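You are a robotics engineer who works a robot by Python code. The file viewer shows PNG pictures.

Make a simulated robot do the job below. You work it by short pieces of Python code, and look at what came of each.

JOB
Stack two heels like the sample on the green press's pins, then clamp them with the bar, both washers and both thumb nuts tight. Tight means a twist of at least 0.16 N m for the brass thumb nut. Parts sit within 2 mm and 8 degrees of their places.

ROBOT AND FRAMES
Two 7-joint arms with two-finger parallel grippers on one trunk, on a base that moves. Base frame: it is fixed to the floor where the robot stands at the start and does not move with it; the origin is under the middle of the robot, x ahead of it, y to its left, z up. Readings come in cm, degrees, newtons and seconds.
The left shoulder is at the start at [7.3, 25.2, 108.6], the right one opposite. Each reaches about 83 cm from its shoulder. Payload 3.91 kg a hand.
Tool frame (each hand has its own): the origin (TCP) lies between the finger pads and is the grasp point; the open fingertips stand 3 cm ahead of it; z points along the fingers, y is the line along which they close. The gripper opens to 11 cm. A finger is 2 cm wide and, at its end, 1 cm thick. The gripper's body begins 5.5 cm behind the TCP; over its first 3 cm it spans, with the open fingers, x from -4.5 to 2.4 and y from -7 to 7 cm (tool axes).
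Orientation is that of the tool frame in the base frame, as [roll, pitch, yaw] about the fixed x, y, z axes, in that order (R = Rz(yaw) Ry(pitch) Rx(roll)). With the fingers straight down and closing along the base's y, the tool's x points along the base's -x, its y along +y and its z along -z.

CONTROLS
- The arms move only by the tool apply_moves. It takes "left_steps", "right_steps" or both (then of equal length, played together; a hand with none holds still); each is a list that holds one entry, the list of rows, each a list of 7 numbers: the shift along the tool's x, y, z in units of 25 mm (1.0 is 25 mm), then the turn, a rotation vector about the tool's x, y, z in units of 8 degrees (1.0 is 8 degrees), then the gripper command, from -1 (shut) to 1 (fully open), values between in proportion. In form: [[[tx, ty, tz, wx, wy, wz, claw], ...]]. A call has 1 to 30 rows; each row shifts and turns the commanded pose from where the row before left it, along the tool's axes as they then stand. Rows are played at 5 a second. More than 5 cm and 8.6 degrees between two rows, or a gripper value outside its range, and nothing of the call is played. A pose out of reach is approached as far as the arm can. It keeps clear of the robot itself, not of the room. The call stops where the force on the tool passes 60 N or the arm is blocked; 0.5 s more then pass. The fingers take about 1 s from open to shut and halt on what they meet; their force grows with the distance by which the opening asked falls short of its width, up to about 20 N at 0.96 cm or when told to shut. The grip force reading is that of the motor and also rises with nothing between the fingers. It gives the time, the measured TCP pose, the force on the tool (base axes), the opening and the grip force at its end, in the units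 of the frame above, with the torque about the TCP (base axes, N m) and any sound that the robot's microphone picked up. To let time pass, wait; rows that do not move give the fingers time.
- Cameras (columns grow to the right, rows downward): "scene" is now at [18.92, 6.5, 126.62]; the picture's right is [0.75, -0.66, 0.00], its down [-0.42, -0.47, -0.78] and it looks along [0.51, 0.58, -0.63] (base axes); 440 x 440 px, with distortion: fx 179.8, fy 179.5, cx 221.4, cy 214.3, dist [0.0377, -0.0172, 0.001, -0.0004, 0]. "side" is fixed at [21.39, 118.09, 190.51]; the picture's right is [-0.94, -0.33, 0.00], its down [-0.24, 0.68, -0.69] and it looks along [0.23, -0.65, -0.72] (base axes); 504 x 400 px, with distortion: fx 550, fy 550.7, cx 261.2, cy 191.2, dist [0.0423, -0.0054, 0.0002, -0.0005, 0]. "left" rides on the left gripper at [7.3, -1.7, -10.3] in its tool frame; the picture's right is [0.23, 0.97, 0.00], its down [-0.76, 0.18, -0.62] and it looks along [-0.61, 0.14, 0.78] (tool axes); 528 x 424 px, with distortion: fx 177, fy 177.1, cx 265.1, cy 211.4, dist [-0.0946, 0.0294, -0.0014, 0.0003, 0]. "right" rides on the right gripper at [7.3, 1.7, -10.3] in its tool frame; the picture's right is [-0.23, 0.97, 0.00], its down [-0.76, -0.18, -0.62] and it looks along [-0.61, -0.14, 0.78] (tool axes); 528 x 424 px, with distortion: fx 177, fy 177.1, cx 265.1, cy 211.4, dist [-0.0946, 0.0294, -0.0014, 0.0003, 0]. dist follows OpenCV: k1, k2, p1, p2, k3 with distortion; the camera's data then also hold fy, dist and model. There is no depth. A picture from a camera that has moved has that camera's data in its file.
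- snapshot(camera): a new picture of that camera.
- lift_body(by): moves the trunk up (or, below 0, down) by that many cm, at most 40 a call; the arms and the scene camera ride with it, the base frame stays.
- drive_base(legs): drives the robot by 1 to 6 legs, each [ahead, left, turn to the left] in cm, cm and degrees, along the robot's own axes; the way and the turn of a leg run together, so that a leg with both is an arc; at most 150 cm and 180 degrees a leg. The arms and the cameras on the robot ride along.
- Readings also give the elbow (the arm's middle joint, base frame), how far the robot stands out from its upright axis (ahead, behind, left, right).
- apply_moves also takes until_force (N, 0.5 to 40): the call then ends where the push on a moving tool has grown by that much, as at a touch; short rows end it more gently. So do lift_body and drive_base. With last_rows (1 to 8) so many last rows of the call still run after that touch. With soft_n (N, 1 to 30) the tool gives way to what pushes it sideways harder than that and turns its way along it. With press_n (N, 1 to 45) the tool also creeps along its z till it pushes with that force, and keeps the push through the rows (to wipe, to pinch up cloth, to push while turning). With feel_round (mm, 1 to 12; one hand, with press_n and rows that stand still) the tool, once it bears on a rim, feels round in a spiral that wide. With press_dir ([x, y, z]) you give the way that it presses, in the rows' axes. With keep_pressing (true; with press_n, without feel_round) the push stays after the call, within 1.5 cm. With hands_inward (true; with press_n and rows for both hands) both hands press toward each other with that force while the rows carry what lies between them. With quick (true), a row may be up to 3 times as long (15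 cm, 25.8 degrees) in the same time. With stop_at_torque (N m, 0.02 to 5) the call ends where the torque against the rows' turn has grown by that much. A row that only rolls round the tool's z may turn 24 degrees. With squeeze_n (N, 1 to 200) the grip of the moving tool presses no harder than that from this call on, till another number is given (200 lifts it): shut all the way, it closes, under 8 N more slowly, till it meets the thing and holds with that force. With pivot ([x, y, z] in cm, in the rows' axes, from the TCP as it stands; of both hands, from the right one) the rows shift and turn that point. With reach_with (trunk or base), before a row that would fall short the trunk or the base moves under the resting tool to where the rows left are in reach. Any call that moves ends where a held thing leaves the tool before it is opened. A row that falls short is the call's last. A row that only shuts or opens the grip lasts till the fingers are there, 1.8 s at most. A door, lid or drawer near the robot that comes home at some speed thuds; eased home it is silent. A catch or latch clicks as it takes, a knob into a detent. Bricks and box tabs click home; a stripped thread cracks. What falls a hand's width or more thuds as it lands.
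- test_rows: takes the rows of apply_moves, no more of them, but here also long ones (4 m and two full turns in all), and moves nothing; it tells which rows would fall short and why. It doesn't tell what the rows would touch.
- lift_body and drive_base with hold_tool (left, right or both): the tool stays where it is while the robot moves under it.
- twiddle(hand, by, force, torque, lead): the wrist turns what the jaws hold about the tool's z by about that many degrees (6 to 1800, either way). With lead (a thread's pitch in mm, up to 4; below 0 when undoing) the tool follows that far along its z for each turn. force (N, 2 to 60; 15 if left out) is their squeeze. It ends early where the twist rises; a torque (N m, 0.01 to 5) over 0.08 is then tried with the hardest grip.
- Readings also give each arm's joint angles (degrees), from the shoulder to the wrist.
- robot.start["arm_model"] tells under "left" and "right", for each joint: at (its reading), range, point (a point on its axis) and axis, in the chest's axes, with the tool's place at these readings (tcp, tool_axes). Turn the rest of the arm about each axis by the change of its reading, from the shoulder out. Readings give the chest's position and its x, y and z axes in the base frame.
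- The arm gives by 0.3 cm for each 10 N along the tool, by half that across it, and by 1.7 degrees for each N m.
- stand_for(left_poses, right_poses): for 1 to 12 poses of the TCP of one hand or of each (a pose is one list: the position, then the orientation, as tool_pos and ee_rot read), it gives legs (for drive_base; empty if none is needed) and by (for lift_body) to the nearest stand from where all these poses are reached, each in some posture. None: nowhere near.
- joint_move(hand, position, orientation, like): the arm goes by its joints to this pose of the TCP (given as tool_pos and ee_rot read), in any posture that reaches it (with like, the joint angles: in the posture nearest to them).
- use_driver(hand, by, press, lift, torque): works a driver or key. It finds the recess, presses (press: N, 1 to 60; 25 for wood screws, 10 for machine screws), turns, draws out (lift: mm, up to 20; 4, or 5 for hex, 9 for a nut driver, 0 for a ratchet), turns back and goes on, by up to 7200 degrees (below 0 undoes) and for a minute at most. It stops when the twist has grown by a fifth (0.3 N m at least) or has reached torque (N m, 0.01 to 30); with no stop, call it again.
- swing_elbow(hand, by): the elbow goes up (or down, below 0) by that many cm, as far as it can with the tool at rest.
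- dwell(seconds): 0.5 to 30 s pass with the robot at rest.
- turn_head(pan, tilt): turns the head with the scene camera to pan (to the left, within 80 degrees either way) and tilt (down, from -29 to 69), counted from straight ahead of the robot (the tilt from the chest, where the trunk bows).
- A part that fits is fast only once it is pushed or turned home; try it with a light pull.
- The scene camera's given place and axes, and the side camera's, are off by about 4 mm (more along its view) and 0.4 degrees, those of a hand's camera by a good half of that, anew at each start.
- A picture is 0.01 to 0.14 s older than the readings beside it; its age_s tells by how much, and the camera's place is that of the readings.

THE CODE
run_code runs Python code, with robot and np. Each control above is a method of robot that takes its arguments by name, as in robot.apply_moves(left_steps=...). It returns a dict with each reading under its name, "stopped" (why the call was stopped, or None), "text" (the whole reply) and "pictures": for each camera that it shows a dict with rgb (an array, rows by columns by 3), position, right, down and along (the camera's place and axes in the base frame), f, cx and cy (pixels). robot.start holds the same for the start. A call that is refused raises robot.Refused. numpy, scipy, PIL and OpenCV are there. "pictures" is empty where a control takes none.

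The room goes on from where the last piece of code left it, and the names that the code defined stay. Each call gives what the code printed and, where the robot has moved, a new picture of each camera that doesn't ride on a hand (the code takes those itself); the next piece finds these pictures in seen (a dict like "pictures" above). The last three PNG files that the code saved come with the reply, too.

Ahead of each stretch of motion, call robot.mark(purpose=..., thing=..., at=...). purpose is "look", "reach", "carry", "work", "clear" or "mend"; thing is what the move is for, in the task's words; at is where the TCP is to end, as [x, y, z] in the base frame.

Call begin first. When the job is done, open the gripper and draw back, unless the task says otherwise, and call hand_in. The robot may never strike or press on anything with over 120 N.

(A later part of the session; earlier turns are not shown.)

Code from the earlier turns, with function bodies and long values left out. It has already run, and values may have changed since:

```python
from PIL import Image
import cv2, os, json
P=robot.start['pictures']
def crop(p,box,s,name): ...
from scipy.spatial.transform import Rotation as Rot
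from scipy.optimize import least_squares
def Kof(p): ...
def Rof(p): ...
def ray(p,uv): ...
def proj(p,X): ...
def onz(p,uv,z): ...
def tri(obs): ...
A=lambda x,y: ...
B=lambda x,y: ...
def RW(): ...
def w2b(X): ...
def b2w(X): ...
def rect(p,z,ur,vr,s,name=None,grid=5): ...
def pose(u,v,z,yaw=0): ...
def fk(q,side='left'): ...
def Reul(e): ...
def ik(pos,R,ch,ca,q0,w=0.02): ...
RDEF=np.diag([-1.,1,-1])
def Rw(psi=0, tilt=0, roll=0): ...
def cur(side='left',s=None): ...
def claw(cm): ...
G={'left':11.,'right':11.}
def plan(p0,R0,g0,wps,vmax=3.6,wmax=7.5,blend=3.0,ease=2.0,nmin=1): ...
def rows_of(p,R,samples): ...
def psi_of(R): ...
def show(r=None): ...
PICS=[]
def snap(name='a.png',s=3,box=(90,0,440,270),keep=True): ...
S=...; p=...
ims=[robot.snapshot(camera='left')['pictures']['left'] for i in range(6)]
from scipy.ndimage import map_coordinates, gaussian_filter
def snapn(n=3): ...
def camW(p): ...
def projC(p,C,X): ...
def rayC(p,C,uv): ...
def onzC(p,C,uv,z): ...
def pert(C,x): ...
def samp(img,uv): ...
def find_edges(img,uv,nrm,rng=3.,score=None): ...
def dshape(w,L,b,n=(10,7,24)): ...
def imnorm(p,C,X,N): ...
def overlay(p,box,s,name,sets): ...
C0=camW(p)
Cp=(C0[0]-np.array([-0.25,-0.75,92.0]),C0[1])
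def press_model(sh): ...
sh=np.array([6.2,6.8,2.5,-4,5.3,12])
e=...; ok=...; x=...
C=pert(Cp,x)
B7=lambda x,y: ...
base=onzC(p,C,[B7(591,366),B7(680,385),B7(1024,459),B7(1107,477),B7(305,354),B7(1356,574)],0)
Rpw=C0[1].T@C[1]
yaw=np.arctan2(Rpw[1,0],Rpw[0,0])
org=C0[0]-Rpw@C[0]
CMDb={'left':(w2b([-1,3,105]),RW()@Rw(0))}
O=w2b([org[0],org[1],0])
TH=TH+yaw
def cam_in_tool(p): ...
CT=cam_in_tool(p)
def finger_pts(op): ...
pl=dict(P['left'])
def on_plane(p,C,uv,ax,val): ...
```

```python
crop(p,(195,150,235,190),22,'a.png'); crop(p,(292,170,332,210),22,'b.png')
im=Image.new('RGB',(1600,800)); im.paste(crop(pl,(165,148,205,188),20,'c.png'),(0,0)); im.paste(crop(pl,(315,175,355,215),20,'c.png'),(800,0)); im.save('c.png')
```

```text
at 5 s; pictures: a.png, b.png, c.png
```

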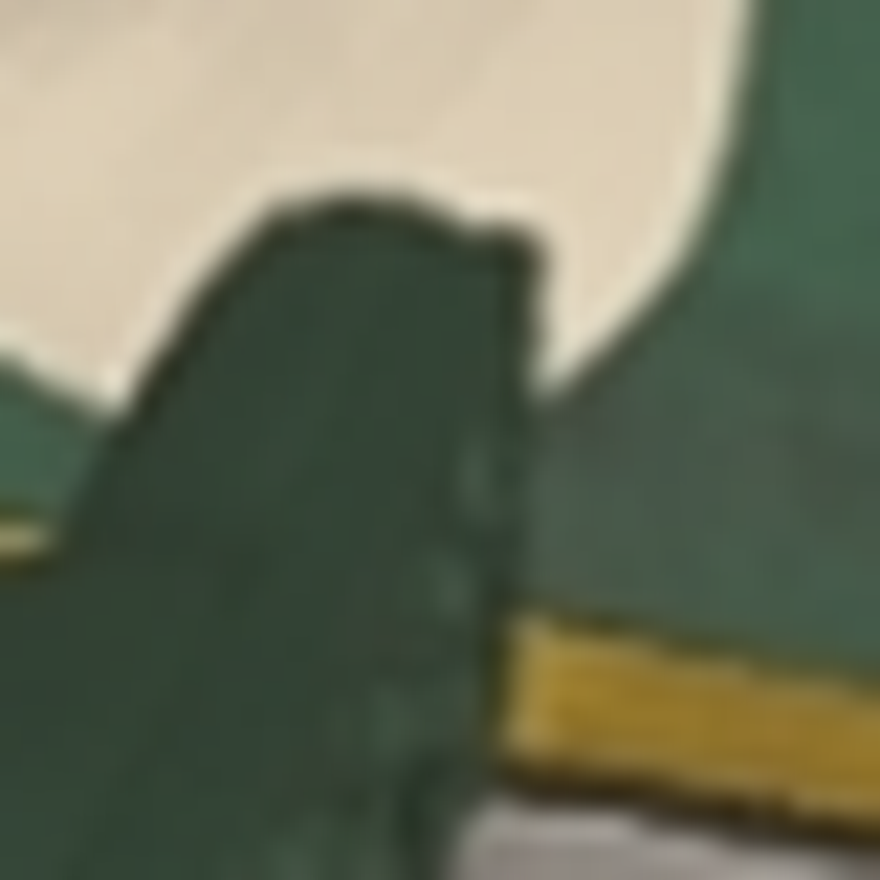

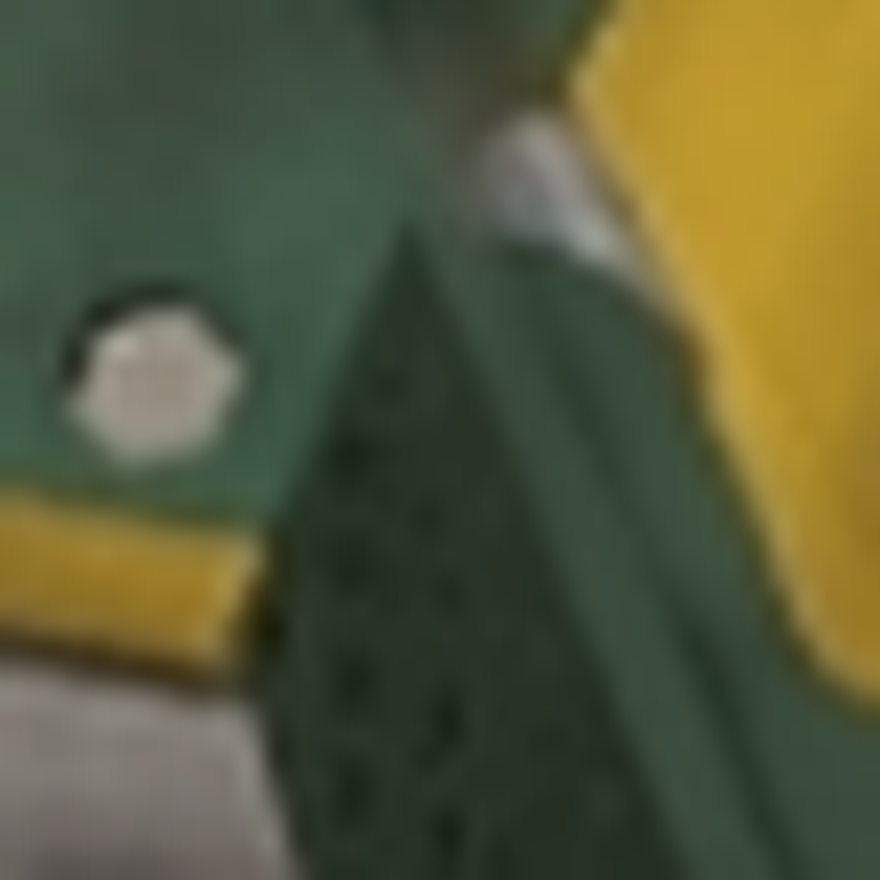

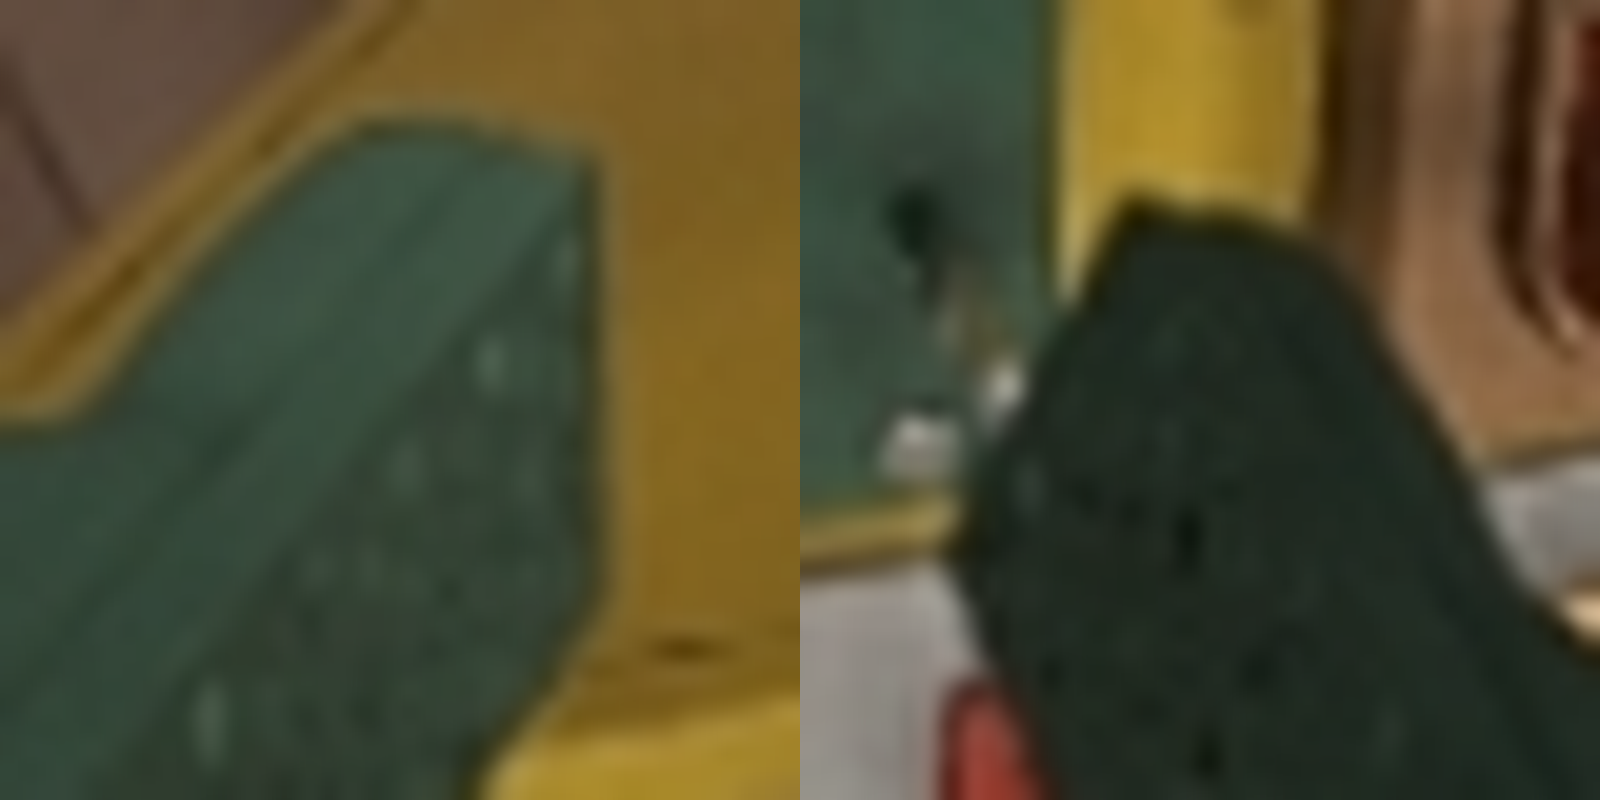

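```python
def cp(x,y,x0,y0,s): return np.array([x0+(x+.5)/s-.5,y0+(y+.5)/s-.5])
obs=[(7.2,-1,1,cp(548,238,195,150,22)),(7.2,1,1,cp(410,212,292,170,22)),(7.2,1,-1,cp(236,655,292,170,22)),
     (11,-1,1,cp(603,152,165,148,20)),(11,-1,-1,cp(608,600,165,148,20)),(11,1,1,cp(1128-800,192,315,175,20)),(11,1,-1,cp(945-800,555,315,175,20))]
for op,sg,sx,uv in obs: print(op,sg,sx,on_plane(p,CT,uv,2,3.))
def f(z):
    C=(CT[0]+z[:3],CT[1]); return np.concatenate([projC(p,C,[sx*z[4],sg*(op/2+z[3]),3])[0]-uv for op,sg,sx,uv in obs])
s=least_squares(f,[0,0,0,0,1.]); print(s.x,CT[0]+s.x[:3],s.fun)
CTf=(CT[0]+s.x[:3],CT[1])
print(projC(p,CTf,[[1,3.6,3]]))
for uv in (cp(270,205,195,150,22),cp(1325-800,250,315,175,20)): print('outer tip',on_plane(p,CTf,uv,0,1.))
for uv in ((140+290/6,140+212/6),(140+345/6,140+208/6),(140+1135/6,140+362/6),(140+1180/6,140+382/6),(140+125/6,140+450/6)): print('step',on_plane(p,CTf,uv,0,1.))
```

```text
7.2 -1 1 [[ 1.21 -4.09  3.  ]]
7.2 1 1 [[1.25 3.55 3.  ]]
7.2 1 -1 [[-0.87  3.62  3.  ]]
11 -1 1 [[ 1.23 -6.05  3.  ]]
11 -1 -1 [[-0.78 -6.04  3.  ]]
11 1 1 [[1.23 5.51 3.  ]]
11 1 -1 [[-0.77  5.53  3.  ]]
[-0.41  0.3   0.37  0.13  0.99] [ 6.97 -1.49 -9.99] [ 0.01 -0.22  0.17  0.32 -0.18 -0.67  0.05  0.05 -0.06  0.18  0.17  0.05 -0.2   0.29]
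[[308.96 179.01]]
outer tip [[ 1.   -4.64  2.75]]
outer tip [[1.   6.49 2.85]]
step [[ 1.   -5.05 -0.11]]
step [[ 1.   -4.56  0.18]]
step [[1.   4.58 0.26]]
step [[1.   5.1  0.02]]
step [[ 1.   -5.01 -3.97]]
at 5 s; pictures: none, as the robot has not moved
```

```python
CMD=[b2w(CMDb['left'][0]),RW().T@CMDb['left'][1]]
LOG=[]
def move(wps,purpose=None,thing=None,test=True,vmax=3.6,wmax=7.5,blend=3.,ease=2.,nmin=1,tail=0,quiet=False,**kw):
    global S
    sm=plan(CMD[0],CMD[1],G['left'],wps,vmax,wmax,blend,ease,nmin); sm+= [sm[-1]]*tail
    rows=rows_of(CMD[0],CMD[1],sm); assert len(rows)<=30,len(rows)
    if test:
        t=robot.test_rows(left_steps=[rows])['text']
        if 'every row' not in t: raise Exception(t)
    if purpose: robot.mark(purpose=purpose,thing=thing,at=[float(x) for x in np.round(w2b(wps[-1][0]),1)])
    S=robot.apply_moves(left_steps=[rows],**kw); G['left']=wps[-1][2]
    if S['stopped']: CMD[:]=cur()
    else: CMD[:]=[np.array(wps[-1][0],float),wps[-1][1]]
    pm,Rm=cur(); LOG.append((CMD[0].copy(),CMD[1].copy(),pm,Rm))
    if not quiet: show(); print('    meas-cmd',pm-CMD[0],np.degrees(Rot.from_matrix(Rm@CMD[1].T).as_rotvec()),len(rows),'rows')
    return S
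def look(n=3):
    p=snapn(n); p['cmd']=(CMD[0].copy(),CMD[1].copy()); return p
PICS[0]['cmd']=(CMD[0].copy(),CMD[1].copy())
move([([8,13,104.5],Rw(3),7.4),([17.7,20.2,99.5],Rw(6),7.4)],'reach','large brown lift')
p1=look(); crop(p1,(0,0,528,300),3,'a.png'); rect(p1,92.6,(5,36),(-12,30),32,'b.png')
```

```text
t 7.1 W [17.57 20.31 99.33] psi,tilt,roll [6.03 0.   0.  ] F [-0.75 -0.21  0.5 ] T [0.03 0.03 0.03] open 7.45 gf 0.1 q [  17  105   15   89  -75   91 -147] stop None
    ["left joints allow a turn about the tool's z of: [20.0, -350.0]"]
    meas-cmd [-0.13  0.11 -0.17] [-0.   -0.    0.03] 10 rows
at 7 s; pictures: scene, side, a.png, b.png
```

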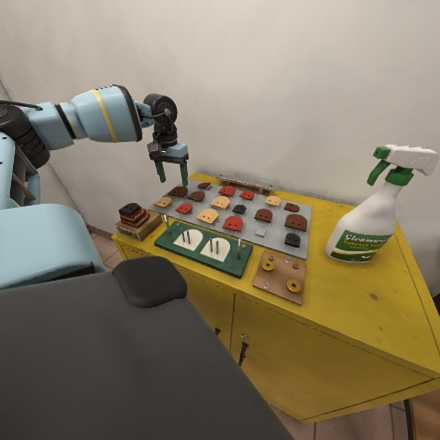

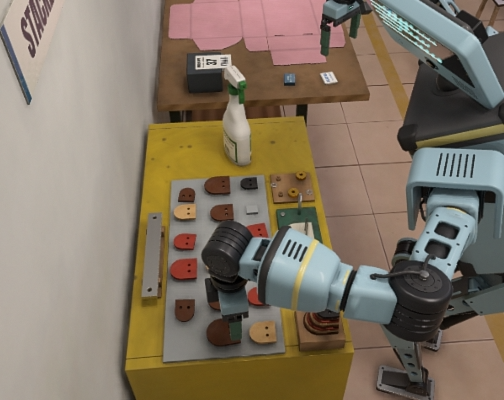

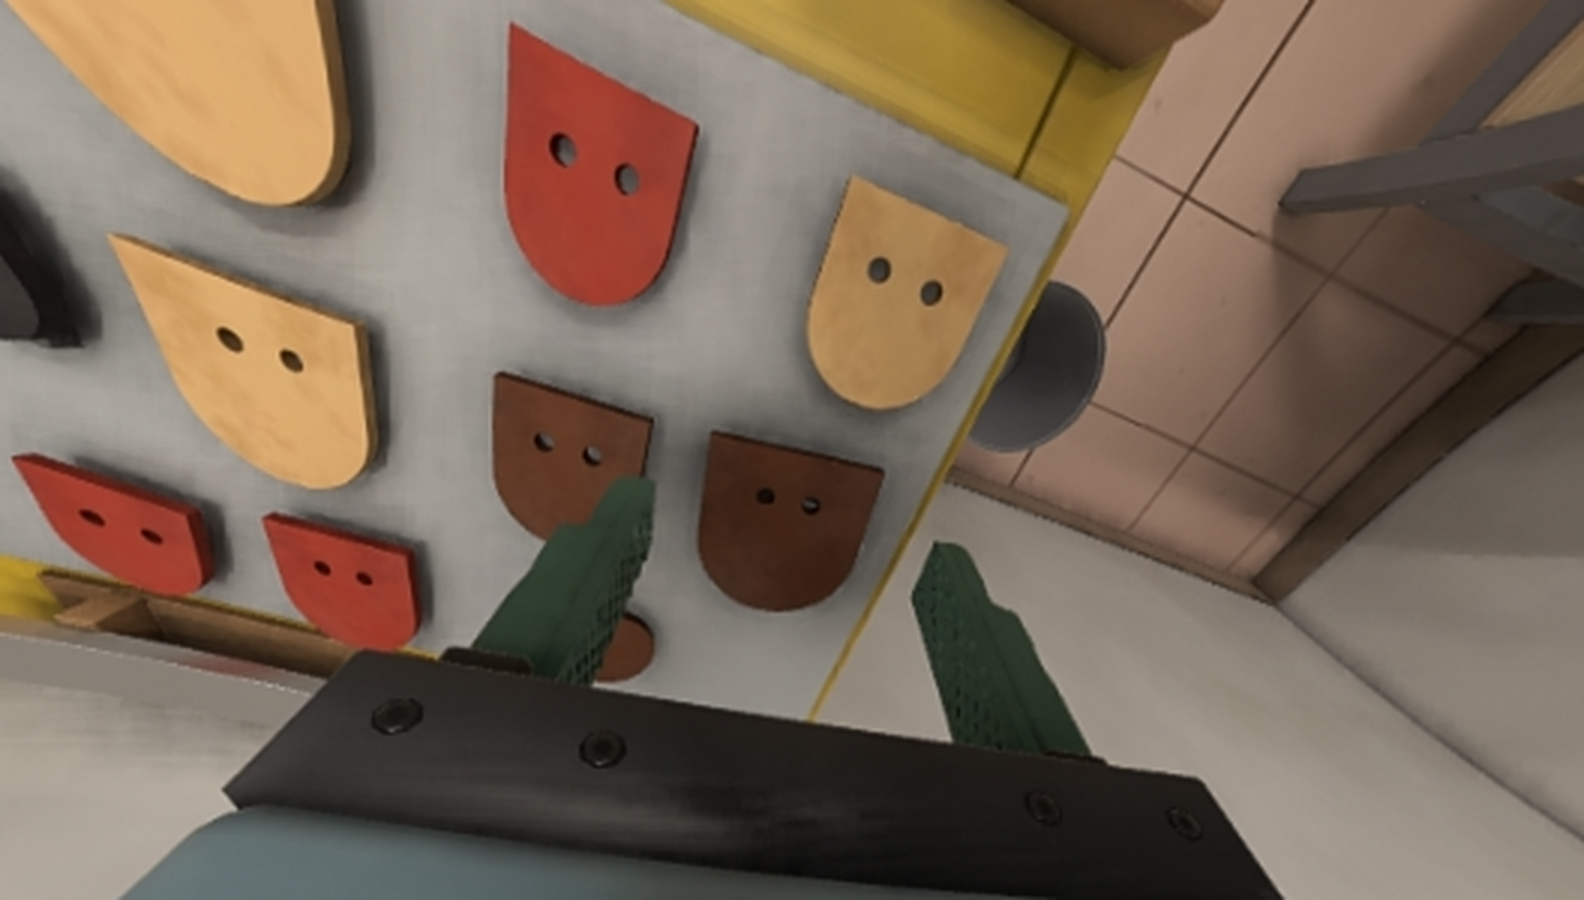

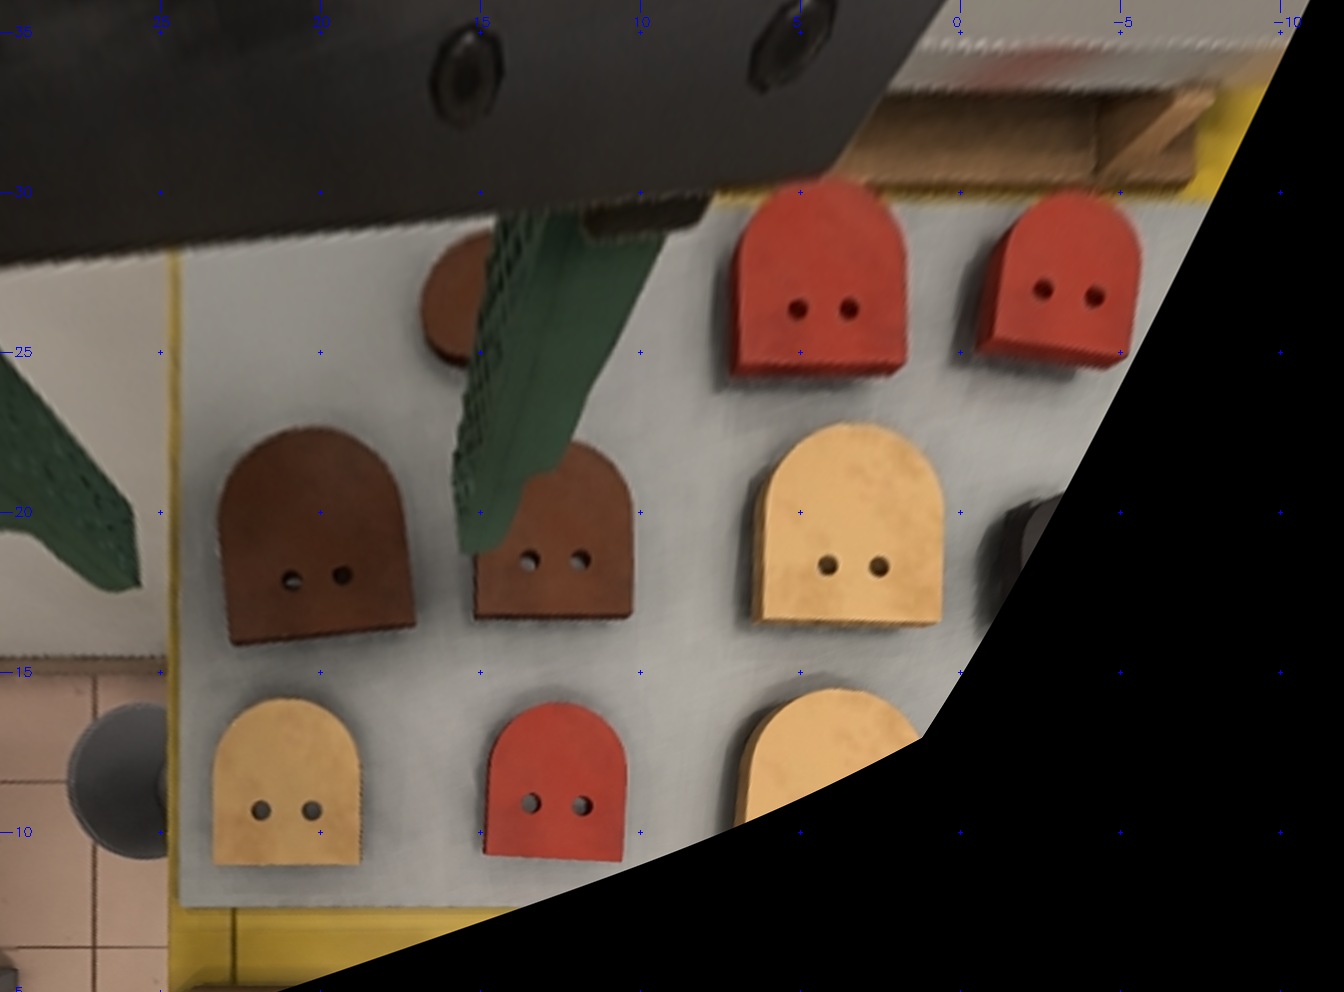

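```python
print(cam_in_tool(p1)[0], cam_in_tool(PICS[0])[0])
for q in PICS:
    c,Rc=camW(q); print('cam rel cmd',q['cmd'][1].T@(c-q['cmd'][0]),Rot.from_matrix((Rc@q['cmd'][1]).T@CT[1]).as_rotvec(degrees=True))
def Rz(a): return Rot.from_euler('z',a,degrees=True).as_matrix()
TK=0.5
def lift_pts(x,size,C,tilt=None,vis=None):
    X,N,K=dshape(*size); R=Rz(x[3]) if tilt is None else Rz(x[3])@Rot.from_rotvec(np.radians([tilt[0],tilt[1],0])).as_matrix()
    Xw=X@R.T+x[:3]; Nw=N@R.T
    if vis is None: vis=((C[0]-Xw)*Nw).sum(1)>0
    return Xw-np.outer(vis,R[:,2])*TK,Nw,K,vis
sat=lambda c:100*(c[...,0]-c[...,2])/(c[...,0]+c[...,2]+25)
def lin(c): return c
dark=lambda c:-c.mean(-1)
def lift_edges(p,C,x,size,score=sat,rng=3,tilt=None,thr=6):
    X,N,K,vis=lift_pts(x,size,C,tilt); a,n=imnorm(p,C,X,N); e,st=find_edges(p['rgbf'],a,n,rng,score)
    ok=(st>thr)&(a[:,0]>3)&(a[:,0]<524)&(a[:,1]>3)
    return e,n,ok,vis
def fit_lift(views,x0,size,free=(0,1,2,3),freesize=(),score=sat,mask=None,its=(4,2.5,1.5),thr=6):
    x=np.array(x0,float); size=np.array(size,float); free=list(free); freesize=list(freesize)
    for rng in its:
        E=[lift_edges(p,C,x,size,score,rng,thr=thr) for p,C in views]
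        if mask is not None: E=[(e,n,ok&mask(p,e),vis) for (p,C),(e,n,ok,vis) in zip(views,E)]
        def f(z):
            x_=x.copy(); x_[free]=z[:len(free)]; s_=size.copy(); s_[freesize]=z[len(free):]
            return np.concatenate([((projC(p,C,lift_pts(x_,s_,C,vis=vis)[0])-e)*n).sum(1)[ok] for (p,C),(e,n,ok,vis) in zip(views,E)])
        s=least_squares(f,np.r_[x[free],size[freesize]],loss='cauchy',f_scale=.3); x[free]=s.x[:len(free)]; size[freesize]=s.x[len(free):]
    return x,size,np.median(abs(s.fun)),len(s.fun),E
V0=(PICS[0],camW(PICS[0])); V1=(p1,camW(p1))
x,sz,m,n,E=fit_lift([V0,V1],[10.85,12.6,92.55,-3],[4.35,4.9,1.65],freesize=(0,1)); print('redS',x,sz,m,n)
x,sz,m,n,E=fit_lift([V0,V1],[10.1,4,92.55,-4],[5.55,6.2,1.65],freesize=(0,1)); print('tanL',x,sz,m,n)
sets=[]
for nm,x0,sz in (('brownL',[17.95,20.05,92.55,6],[5.8,6.5,1.7]),('tanL2',[18.3,3.35,92.55,-1],[5.55,6.2,1.7]),('redL',[26.35,4.3,92.55,0],[5.25,5.8,1.7]),('brownM',[18.5,12.7,92.55,0],[4.95,5.5,1.7]),('tanM',[10.7,21.05,92.55,0],[4.65,5.2,1.7]),('redS',[10.85,12.6,92.55,-3],[4.35,4.9,1.7]),('redS2',[26.85,-3.4,92.55,-8],[4.35,4.9,1.7])):
    x,sz,m,n,E=fit_lift([V1],x0,sz,free=(0,1,3),freesize=(0,1)); print(nm,x,sz,round(m,2),n)
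    sets+=[(projC(p1,V1[1],lift_pts(x,sz,V1[1])[0]),(0,255,0)),(projC(p1,V1[1],np.array([[0,.8,0],[0,-.8,0]])@Rz(x[3]).T+x[:3]),(0,255,255))]
overlay(p1,(0,0,350,220),4,'a.png',sets)
```

```text
[  7.22  -1.76 -10.32] [  7.38  -1.8  -10.35]
cam rel cmd [  7.47  -1.68 -10.26] [-0.   0.2  0.1]
cam rel cmd [  7.34  -1.63 -10.15] [-0.11  0.07 -0.1 ]
redS [10.81 12.53 92.27 -2.89] [4.35 4.95 1.65] 0.10909394862539548 92
tanL [ 9.89  3.88 92.4  -6.16] [5.7  6.37 1.65] 0.17891496197370502 69
brownL [18.02 20.11 92.55  6.15] [5.78 6.32 1.7 ] 0.08 48
tanL2 [18.34  3.34 92.55 -1.12] [5.71 6.21 1.7 ] 0.08 48
redL [26.43  4.25 92.55  0.45] [5.19 5.78 1.7 ] 0.1 46
brownM [18.59 12.68 92.55  0.19] [4.87 5.41 1.7 ] 0.05 32
tanM [10.66 21.06 92.55 -0.08] [4.66 5.34 1.7 ] 0.09 48
redS [10.89 12.61 92.55 -2.9 ] [4.28 4.88 1.7 ] 0.05 48
redS2 [26.88 -3.4  92.55 -8.17] [4.31 4.79 1.7 ] 0.1 43
at 7 s; pictures: a.png
```

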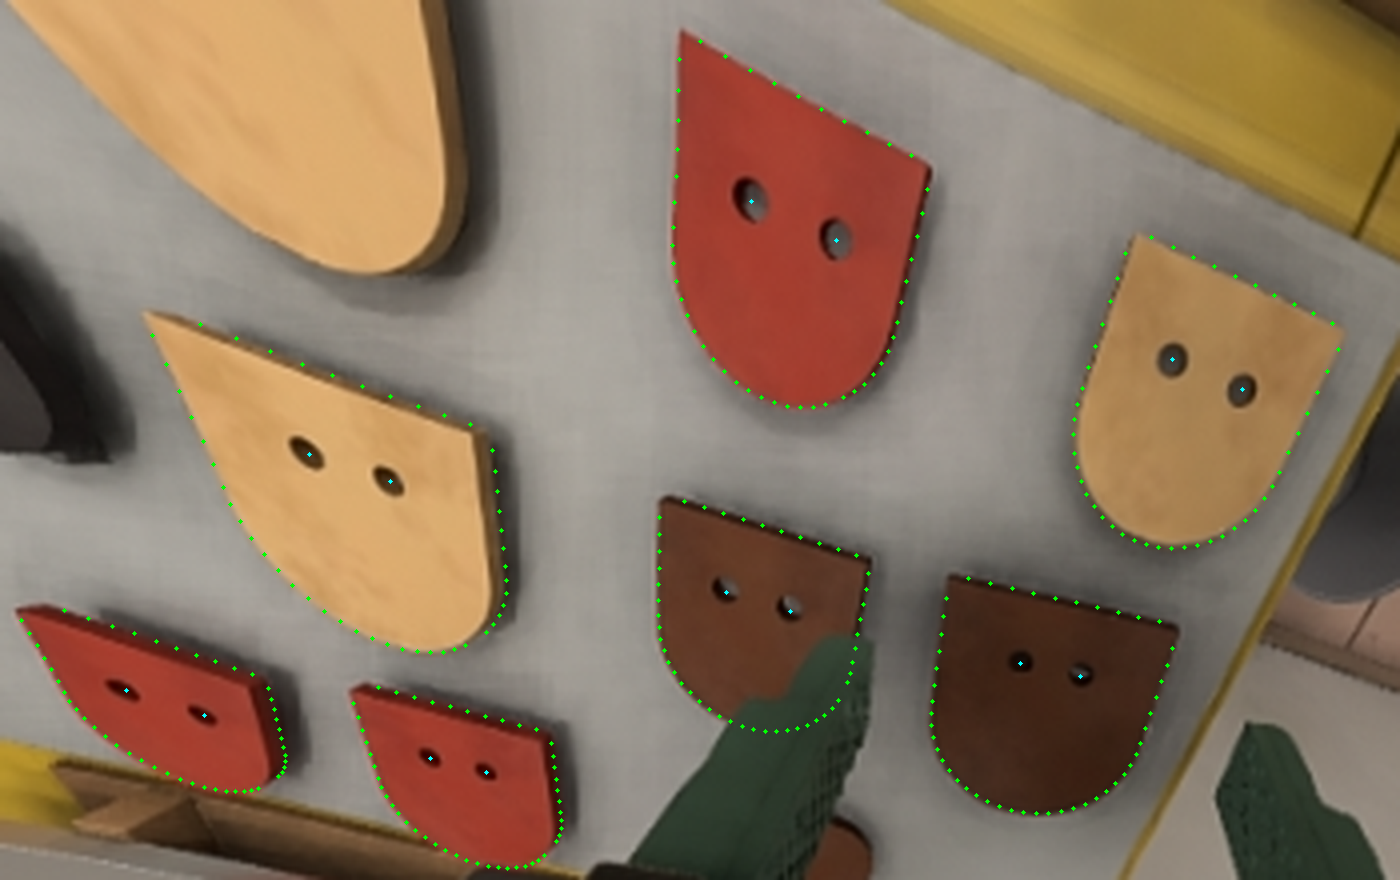

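```python
luma=lambda c:c[...,0]*.299+c[...,1]*.587+c[...,2]*.114
def lift_edges(p,C,x,size,mode,rng=3,tilt=None,thr=4):
    X,N,K,vis=lift_pts(x,size,C,tilt)
    if mode=='top': vis=np.zeros(len(X),bool); X,N,K,vis=lift_pts(x,size,C,tilt,vis); sc=luma
    elif mode=='sil': sc=lambda c:-luma(c)
    else: sc=mode
    a,n=imnorm(p,C,X,N); e,st=find_edges(p['rgbf'],a,n,rng,sc)
    ok=(st>thr)&(a[:,0]>3)&(a[:,0]<524)&(a[:,1]>3)
    return e,n,ok,vis
def holes(p,C,x,rad=.25,score=lambda c:-c[...,0],R=None):
    out=[]; a=np.linspace(0,2*np.pi,16,endpoint=False); N=np.c_[np.cos(a),np.sin(a),0*a]
    for sg in (1,-1):
        h=np.r_[x[:3]+Rz(x[3])@[0,sg*.8,0],rad]
        for it in range(3):
            uv,n=imnorm(p,C,h[:3]+h[3]*N,N); e,st=find_edges(p['rgbf'],uv,n,1.5,score)
            s=least_squares(lambda z:((projC(p,C,np.r_[z[:2],h[2]]+z[2]*N)-e)*n).sum(1),h[[0,1,3]],loss='soft_l1',f_scale=.2); h[[0,1,3]]=s.x
        out.append(h)
    return np.array(out)
for nm,x0,sz,md in (('brownL',[17.95,20.05,92.55,6],[5.8,6.5,1.7],'sil'),('tanL2',[18.3,3.35,92.55,-1],[5.55,6.2,1.7],'top'),('redL',[26.35,4.3,92.55,0],[5.25,5.8,1.7],'sil'),('brownM',[18.5,12.7,92.55,0],[4.95,5.5,1.7],'sil'),('tanM',[10.7,21.05,92.55,0],[4.65,5.2,1.7],'top'),('redS',[10.85,12.6,92.55,-3],[4.35,4.9,1.7],'sil'),('redS2',[26.85,-3.4,92.55,-8],[4.35,4.9,1.7],'sil')):
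    x,sz,m,n,E=fit_lift([V1],x0,sz,free=(0,1,3),freesize=(0,1),score=md,thr=4); h=holes(p1,V1[1],x)
    print(nm,x,sz,round(m,2),n,'holes: spacing %.3f r %.2f'%(np.linalg.norm(h[0,:2]-h[1,:2]),h[:,3].mean()),(Rz(-x[3])@(h.mean(0)[:3]-x[:3])).round(3))
x,sz,m,n,E=fit_lift([V0,V1],[10.85,12.6,92.55,-3],[4.35,4.9,1.65],freesize=(0,1),score='sil',thr=4); print('redS',x,sz,m,n)
x,sz,m,n,E=fit_lift([V0,V1],[10.1,4,92.55,-4],[5.55,6.2,1.65],freesize=(0,1),score='top',thr=4); print('tanL',x,sz,m,n)
x,sz,m,n,E=fit_lift([V0],[10.1,4,92.55,-4],[5.55,6.2,1.65],free=(0,1,3),freesize=(0,1),score='top',thr=4); print('tanL',x,sz,m,n,holes(*V0,x))
```

```text
brownL [17.96 20.11 92.55  6.13] [5.87 6.46 1.7 ] 0.09 48 holes: spacing 1.581 r 0.33 [-0.   -0.01  0.  ]
tanL2 [18.35  3.3  92.55 -1.35] [5.59 6.16 1.7 ] 0.05 48 holes: spacing 1.603 r 0.31 [-0. -0.  0.]
redL [26.36  4.28 92.55  0.36] [5.32 5.82 1.7 ] 0.11 40 holes: spacing 1.599 r 0.30 [ 0.03 -0.04  0.  ]
brownM [18.52 12.68 92.55  0.22] [4.98 5.56 1.7 ] 0.07 33 holes: spacing 1.589 r 0.21 [ 0.13 -0.11  0.  ]
tanM [10.69 21.07 92.55 -0.17] [4.57 5.2  1.7 ] 0.09 48 holes: spacing 1.593 r 0.31 [-0.01 -0.    0.  ]
redS [10.87 12.62 92.55 -2.8 ] [4.34 4.93 1.7 ] 0.12 48 holes: spacing 1.599 r 0.32 [-0.   -0.02  0.  ]
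redS2 [26.85 -3.4  92.55 -7.89] [4.35 4.9  1.7 ] 0.16 39 holes: spacing 1.620 r 0.31 [ 0.05 -0.04  0.  ]
redS [10.8  12.55 92.29 -2.8 ] [4.4  5.   1.65] 0.16484499265666674 91
tanL [ 9.88  3.88 92.44 -5.87] [5.53 6.29 1.65] 0.1900552217904989 71
tanL [ 9.8   3.88 92.55 -5.55] [5.52 6.17 1.65] 0.0671782551693347 48 [[ 9.98  4.68 92.55  0.28]
 [ 9.81  3.08 92.55  0.29]]
at 7 s; pictures: none, as the robot has not moved
```

```python
off=np.array([-0.12,0.08,-0.12]); CMD[0]=CMD[0]+off
for q in PICS: q['cmd']=(q['cmd'][0]+off,q['cmd'][1])
RCT=Rof({'right':[.2279,.9737,0],'down':[-.7607,.178,-.6241],'along':[-.6077,.142,.7814]}); PCT0=np.array([7.3,-1.7,-10.3]); PCT=np.array([7.05,-1.49,-10.1])
def toolpose(p):
    c,Rc=camW(p); R1=Rc.T@RCT; t1=c-R1@PCT0; t2,R2=cur('left',p['S']); t3,R3=p['cmd']
    return (t1+t2+t3)/3, Rot.from_matrix([R1,R2,R3]).mean().as_matrix()
def camT(p,T=None):
    t,R=T or toolpose(p); return t+R@PCT, RCT@R.T
SZ=[(5.87,6.46,1.7),(5.57,6.16,1.7),(5.27,5.85,1.7),(4.96,5.54,1.7),(4.65,5.23,1.7),(4.35,4.92,1.7),(4.05,4.61,1.7),(3.75,4.3,1.7)]
MODE=['sil','top','sil','sil','top','sil','sil','sil']
NAME=['large brown lift','large tan lift','large red lift','middle brown lift','small tan lift','small red lift','small brown lift','black top lift']
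C1=camT(p1); x,_,m,n,E=fit_lift([(p1,C1)],[18.2,20.3,92.35,6],SZ[0],score='sil',thr=4); print(x,m,n)
x,_,m,n,E=fit_lift([(p1,C1)],[18.2,20.3,92.35,6],SZ[0],free=(0,1,3),score='sil',thr=4); print(x,m,n)
ZT=92.35
g=x[:3]+Rz(x[3])@[.2,0,0]; g[2]=ZT+3-.6; w=SZ[0][0]
move([(g+[0,0,2.2],Rw(x[3]),w+.7),(g,Rw(x[3]),w+.7)],'reach',NAME[0],vmax=1.6,blend=1.)
pa=look(); crop(pa,(150,90,400,260),5,'a.png')
def grip(cm,**kw):
    global S
    S=robot.apply_moves(left_steps=[[[0,0,0,0,0,0,claw(cm)]]],**kw); G['left']=cm; show()
xa,_,m,n,E=fit_lift([(pa,camT(pa))],x,SZ[0],score='sil',thr=4); print(xa,m,n)
```

```text
[18.14 20.34 92.36  6.19] 0.08709624522869927 48
[18.14 20.35 92.35  6.18] 0.0789546777616529 48
t 8.3 W [18.44 20.42 94.76] psi,tilt,roll [ 5.93 -0.    0.  ] F [-0.22 -0.01 -0.4 ] T [ 0.03  0.01 -0.02] open 6.6 gf 0.1 q [  11  105   14   89  -76   84 -147] stop None
    ["left joints allow a turn about the tool's z of: [20.0, -350.0]"]
    meas-cmd [0.09 0.05 0.01] [ 0.    0.   -0.26] 5 rows
[18.11 20.43 92.29  6.27] 0.07997267616993696 45
at 8 s; pictures: scene, side, a.png
```

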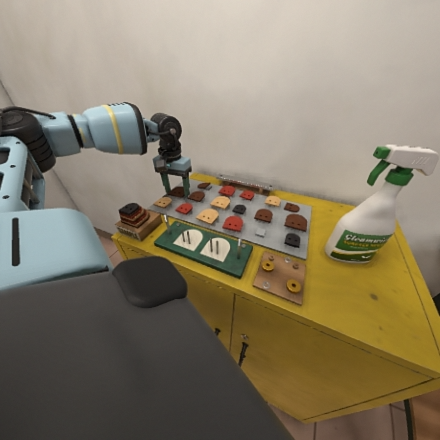

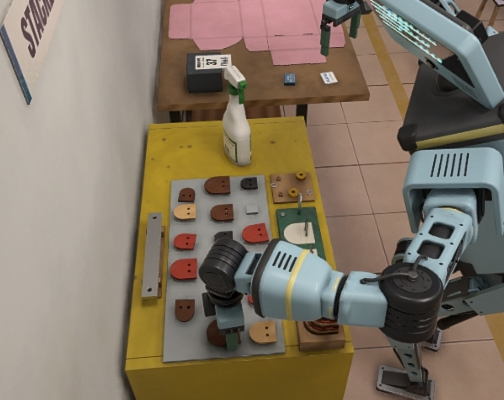

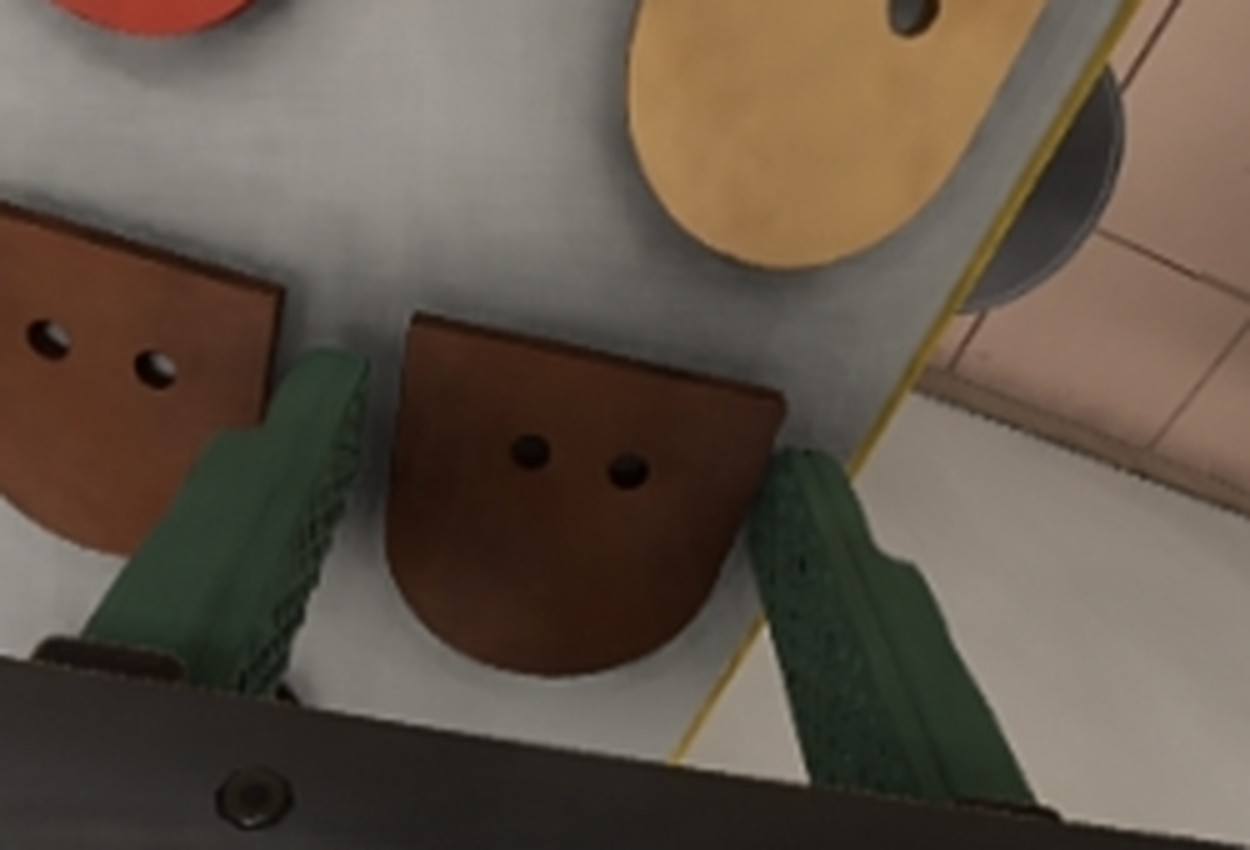

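```python
PSH=sh.copy()
def fit_press(p,x0,C=None,free=(0,1,2,3,4,5),mask=None,its=(3,1.5,1.5),parts=(0,1),sel=None):
    C=C or camT(p); x=np.array(x0,float); X,N,K=press_model(PSH); free=list(free)
    def W(x):
        R=Rot.from_rotvec(np.radians(x[3:])).as_matrix(); return X@R.T+x[:3],N@R.T
    for rng in its:
        Xw,Nw=W(x); a,n=imnorm(p,C,Xw,Nw)
        e0,s0=find_edges(p['rgbf'],a,n,rng,lambda c:c[...,0]); e1,s1=find_edges(p['rgbf'],a,n,rng,lambda c:-c[...,0])
        e=np.where(K[:,None]==0,e0,e1); ok=(np.where(K==0,s0,s1)>20)&np.isin(K,parts)&(a[:,0]>4)&(a[:,0]<523)&(a[:,1]>4)
        if sel is not None: ok&=sel(X,K)
        if mask is not None: ok&=mask(p,a)
        def f(z):
            x_=x.copy(); x_[free]=z; return ((projC(p,C,W(x_)[0])-e)*n).sum(1)[ok]
        s=least_squares(f,x[free],loss='cauchy',f_scale=.15); x[free]=s.x
    return x,np.median(abs(s.fun)),ok.sum(),e[ok]
XP,m,n,_=fit_press(PICS[0],[.25,.2,91.8,0,0,0]); print('press',XP,m,n)
robot.mark(purpose='reach',thing=NAME[0],at=list(np.round(w2b(CMD[0]),1)))
grip(w-1.4)
pb=look(); crop(pb,(150,90,400,260),5,'a.png')
assert abs(S['left_opening']-w)<.5
g=CMD[0].copy()
move([(g+[0,0,4.5],CMD[1],w-1.4),([4.5,4.6,101.5],Rw(0),w-1.4),([-.3,4.2,100.2],Rw(0),w-1.4)],'carry',NAME[0],blend=2.5)
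pc=look(); crop(pc,(60,20,440,270),4,'b.png')
```

```text
press [ 0.31  0.28 91.78 -0.07 -0.09  0.14] 0.047140256169611136 126
t 8.9 W [18.42 20.46 94.81] psi,tilt,roll [6.33 0.1  0.01] F [ 0.41 -0.07 -0.9 ] T [0.   0.01 0.03] open 5.88 gf 19.9 q [  11  104   14   89  -76   84 -147] stop None
    ['left_mean force: [0.1, -0.27, 0.03]', 'right_mean force: [-0.32, 0.05, 0.19]', "left joints allow a turn about the tool's z of: [20.0, -350.0]"]
t 11.5 W [ -0.15   4.21 100.25] psi,tilt,roll [ 0.03 -0.1  -0.1 ] F [-0.21 -0.46 -0.4 ] T [0.01 0.03 0.01] open 5.83 gf 20.2 q [  29  106   17  135  -68   89 -109] stop None
    ["left joints allow a turn about the tool's z of: [60.0, -300.0]"]
    meas-cmd [0.15 0.01 0.05] [-0.1   0.1   0.03] 11 rows
at 12 s; pictures: scene, side, a.png, b.png
```

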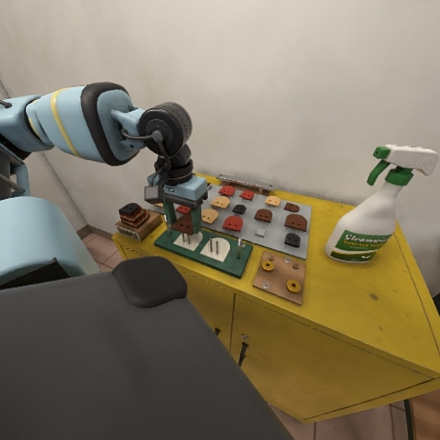

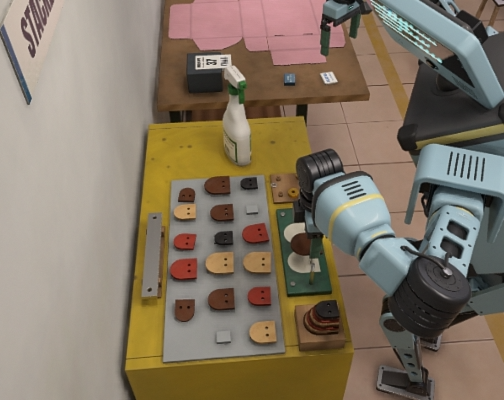

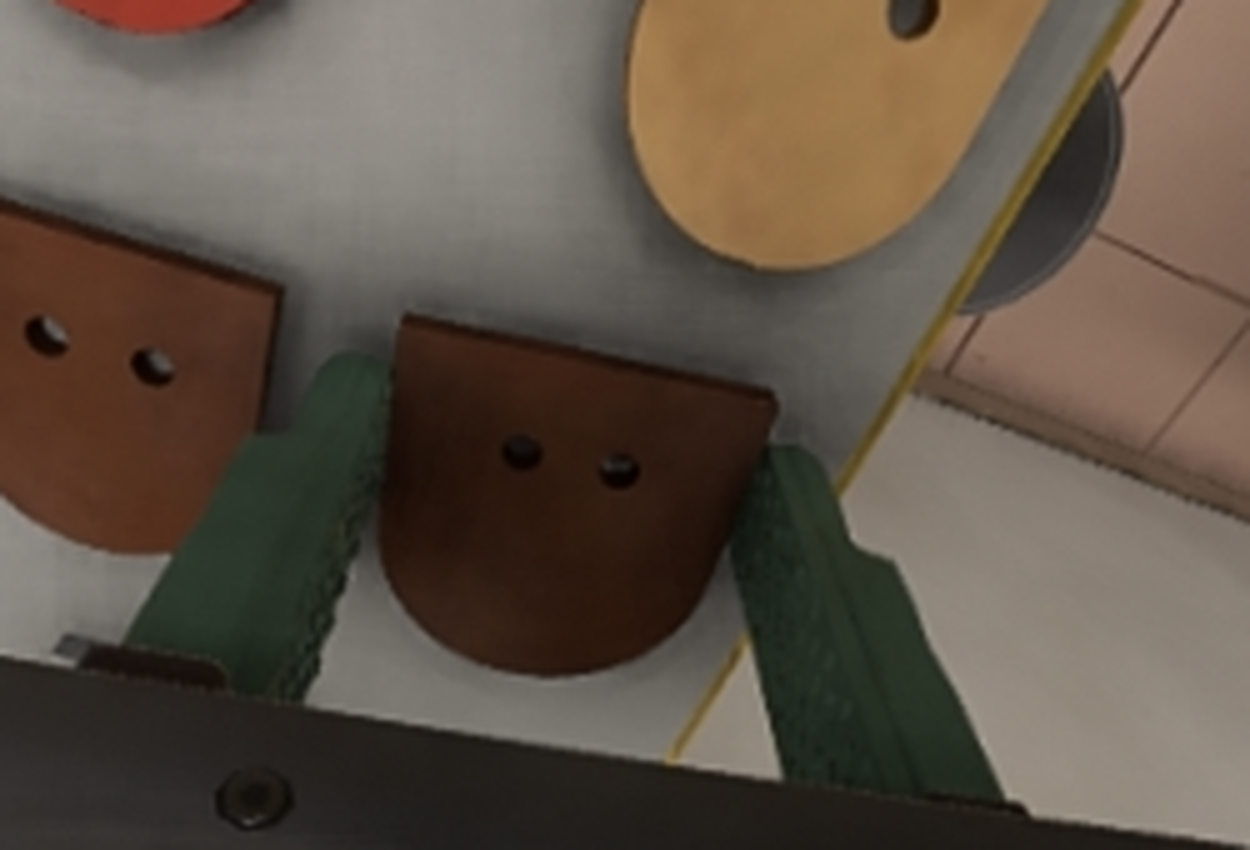

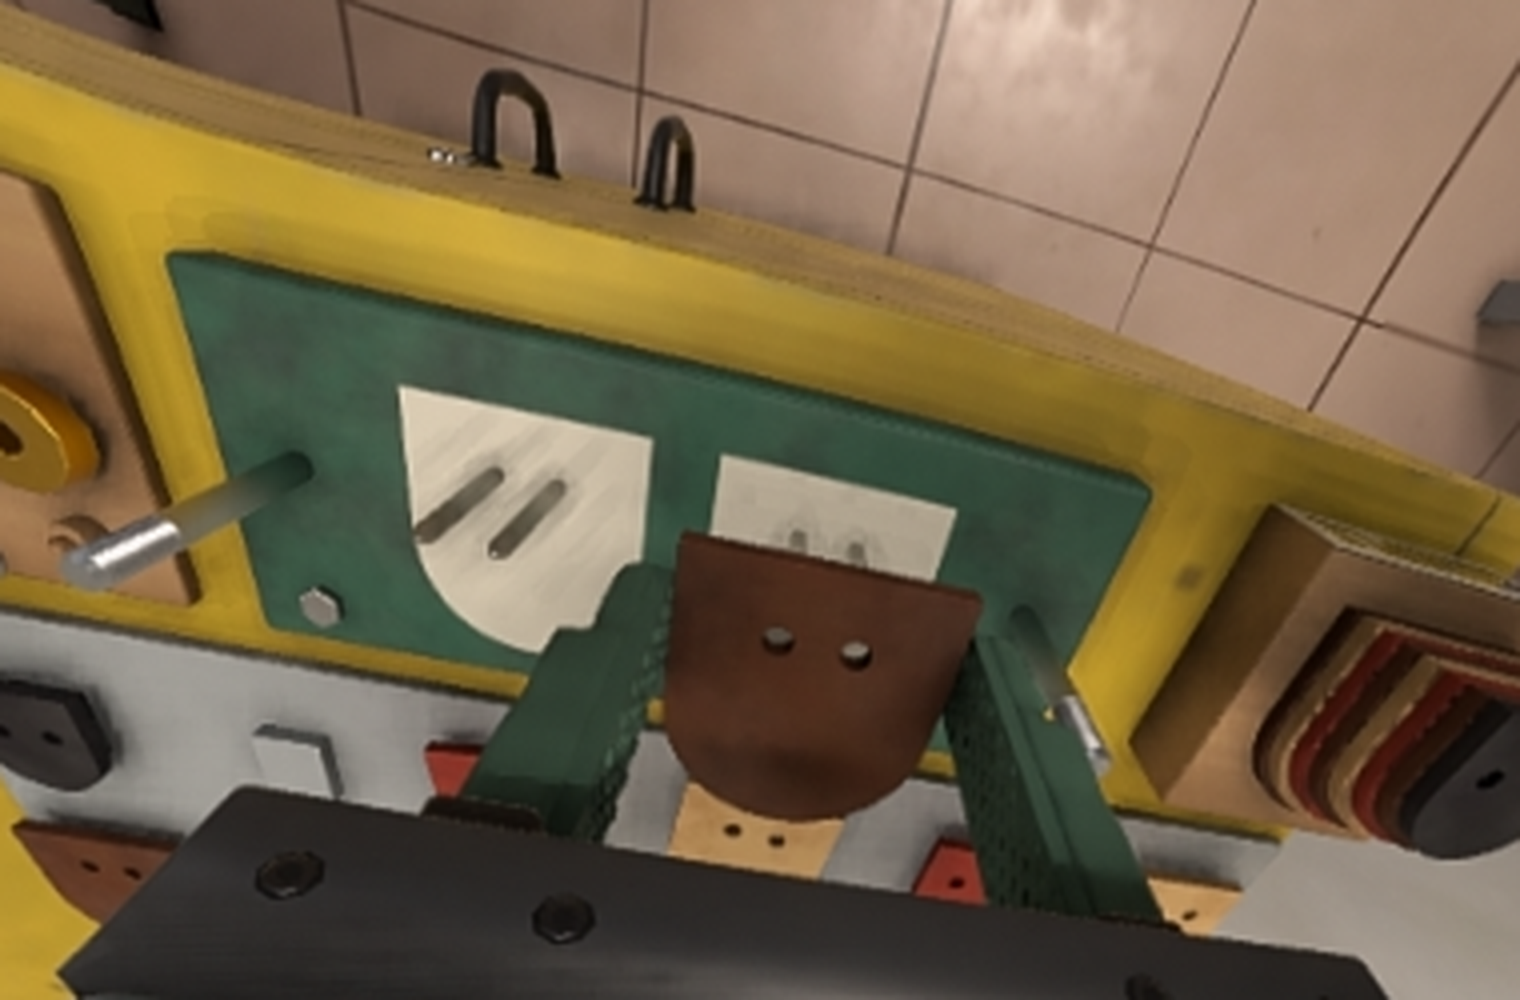

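```python
TH0=(np.zeros(3),Rw(0))
def inhand(p,k,x0=(-.2,0,-2.4,0),free=(0,1,2,3),mode=None,mask=None):
    C=camT(p,TH0); x,_,m,n,E=fit_lift([(p,C)],x0,SZ[k],free=free,score=mode or MODE[k],thr=3,its=(3,2,1.5),mask=mask)
    return x,m,n,E[0][0][E[0][2]]
def occl(p,a,k=None,xh=None):
    """True where not hidden by the hand or the held lift"""
    C=camT(p,TH0); M=np.zeros((424,528),np.uint8); op=p['S']['left_opening']
    for sg in (1,-1):
        Xf=np.array([[x,sg*(op/2+y),z] for x in(-1.2,1.2) for y,z in((-.1,-3.2),(1.3,-3.2),(1.8,0),(1.9,5.5),(-.1,5.5))])
        cv2.fillConvexPoly(M,cv2.convexHull(projC(p,C,Xf).round().astype(np.int32)),1)
    cv2.fillPoly(M,[np.array([[0,300],[70,260],[117,213],[402,255],[440,310],[528,424],[0,424]])],1)
    if k is not None:
        X,_,_=dshape(*SZ[k]); r=SZ[k][0]/2; X=np.r_[X,[[-1.7,r,0],[-1.7,-r,0]]]; X=X@Rz(xh[3]).T+xh[:3]
        cv2.fillConvexPoly(M,cv2.convexHull(projC(p,C,np.r_[X,X-[0,0,.5]]).round().astype(np.int32)),1)
    M=cv2.dilate(M,np.ones((7,7),np.uint8)); a=np.clip(a.round().astype(int),0,[527,423]); return M[a[:,1],a[:,0]]==0
xh,m,n,e=inhand(pb,0); print('in hand (tray)',xh,m,n)
xh2,m,n,e2=inhand(pc,0,xh,mode=lambda c:c[...,0]*.4-c[...,1]); print('in hand (press)',xh2,m,n)
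print(holes(pb,camT(pb,TH0),xh),holes(pc,camT(pc,TH0),xh,score=lambda c:sat(c)*-1))
xp,m,n,ep=fit_press(pc,XP,mask=lambda p,a:occl(p,a,0,xh)); print('press',xp,m,n)
T=toolpose(pc); print('tool',T[0],psi_of(T[1]))
def pins(xp,side): return xp[:3]+Rot.from_rotvec(np.radians(xp[3:])).as_matrix()@[-.75,4*side,4.3]
hw=T[0]+T[1]@RDEF.T@xh[:3]; print('holes W',hw,'pins',pins(xp,1))
C=camT(pc); Rp=Rot.from_rotvec(np.radians(xp[3:])).as_matrix()
pp=np.array([[-.75,v,z] for v in (4.8,3.2,-3.2,-4.8) for z in (0,4.3)]+[[0,v,z] for v in(10,-10) for z in (0,7)])@Rp.T+xp[:3]
overlay(pc,(60,70,360,240),5,'a.png',[(ep,(0,0,255)),(projC(pc,camT(pc,TH0),lift_pts(xh,SZ[0],camT(pc,TH0))[0]),(0,255,0)),(projC(pc,camT(pc,TH0),np.array([[0,.8,0],[0,-.8,0]])@Rz(xh[3]).T+xh[:3]),(0,255,255)),(projC(pc,C,pp),(255,0,0))])
```

```text
in hand (tray) [-0.21 -0.02 -2.45  0.75] 0.051667207232139856 47
in hand (press) [-0.2  -0.02 -2.46  0.68] 0.10558193865568015 47
[[-0.23  0.79 -2.45  0.33]
 [-0.2  -0.8  -2.45  0.32]] [[-0.35  0.76 -2.45  0.25]
 [-0.32 -0.82 -2.45  0.23]]
press [ 0.41  0.39 91.79  0.01 -0.11  0.19] 0.06147167125604498 67
tool [ -0.23   4.15 100.24] (np.float64(0.0077950687759739375), np.float64(-0.11015622221781037), np.float64(-0.08658547367563474))
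holes W [-0.44  4.13 97.79] pins [-0.36  4.39 96.09]
at 12 s; pictures: a.png
```

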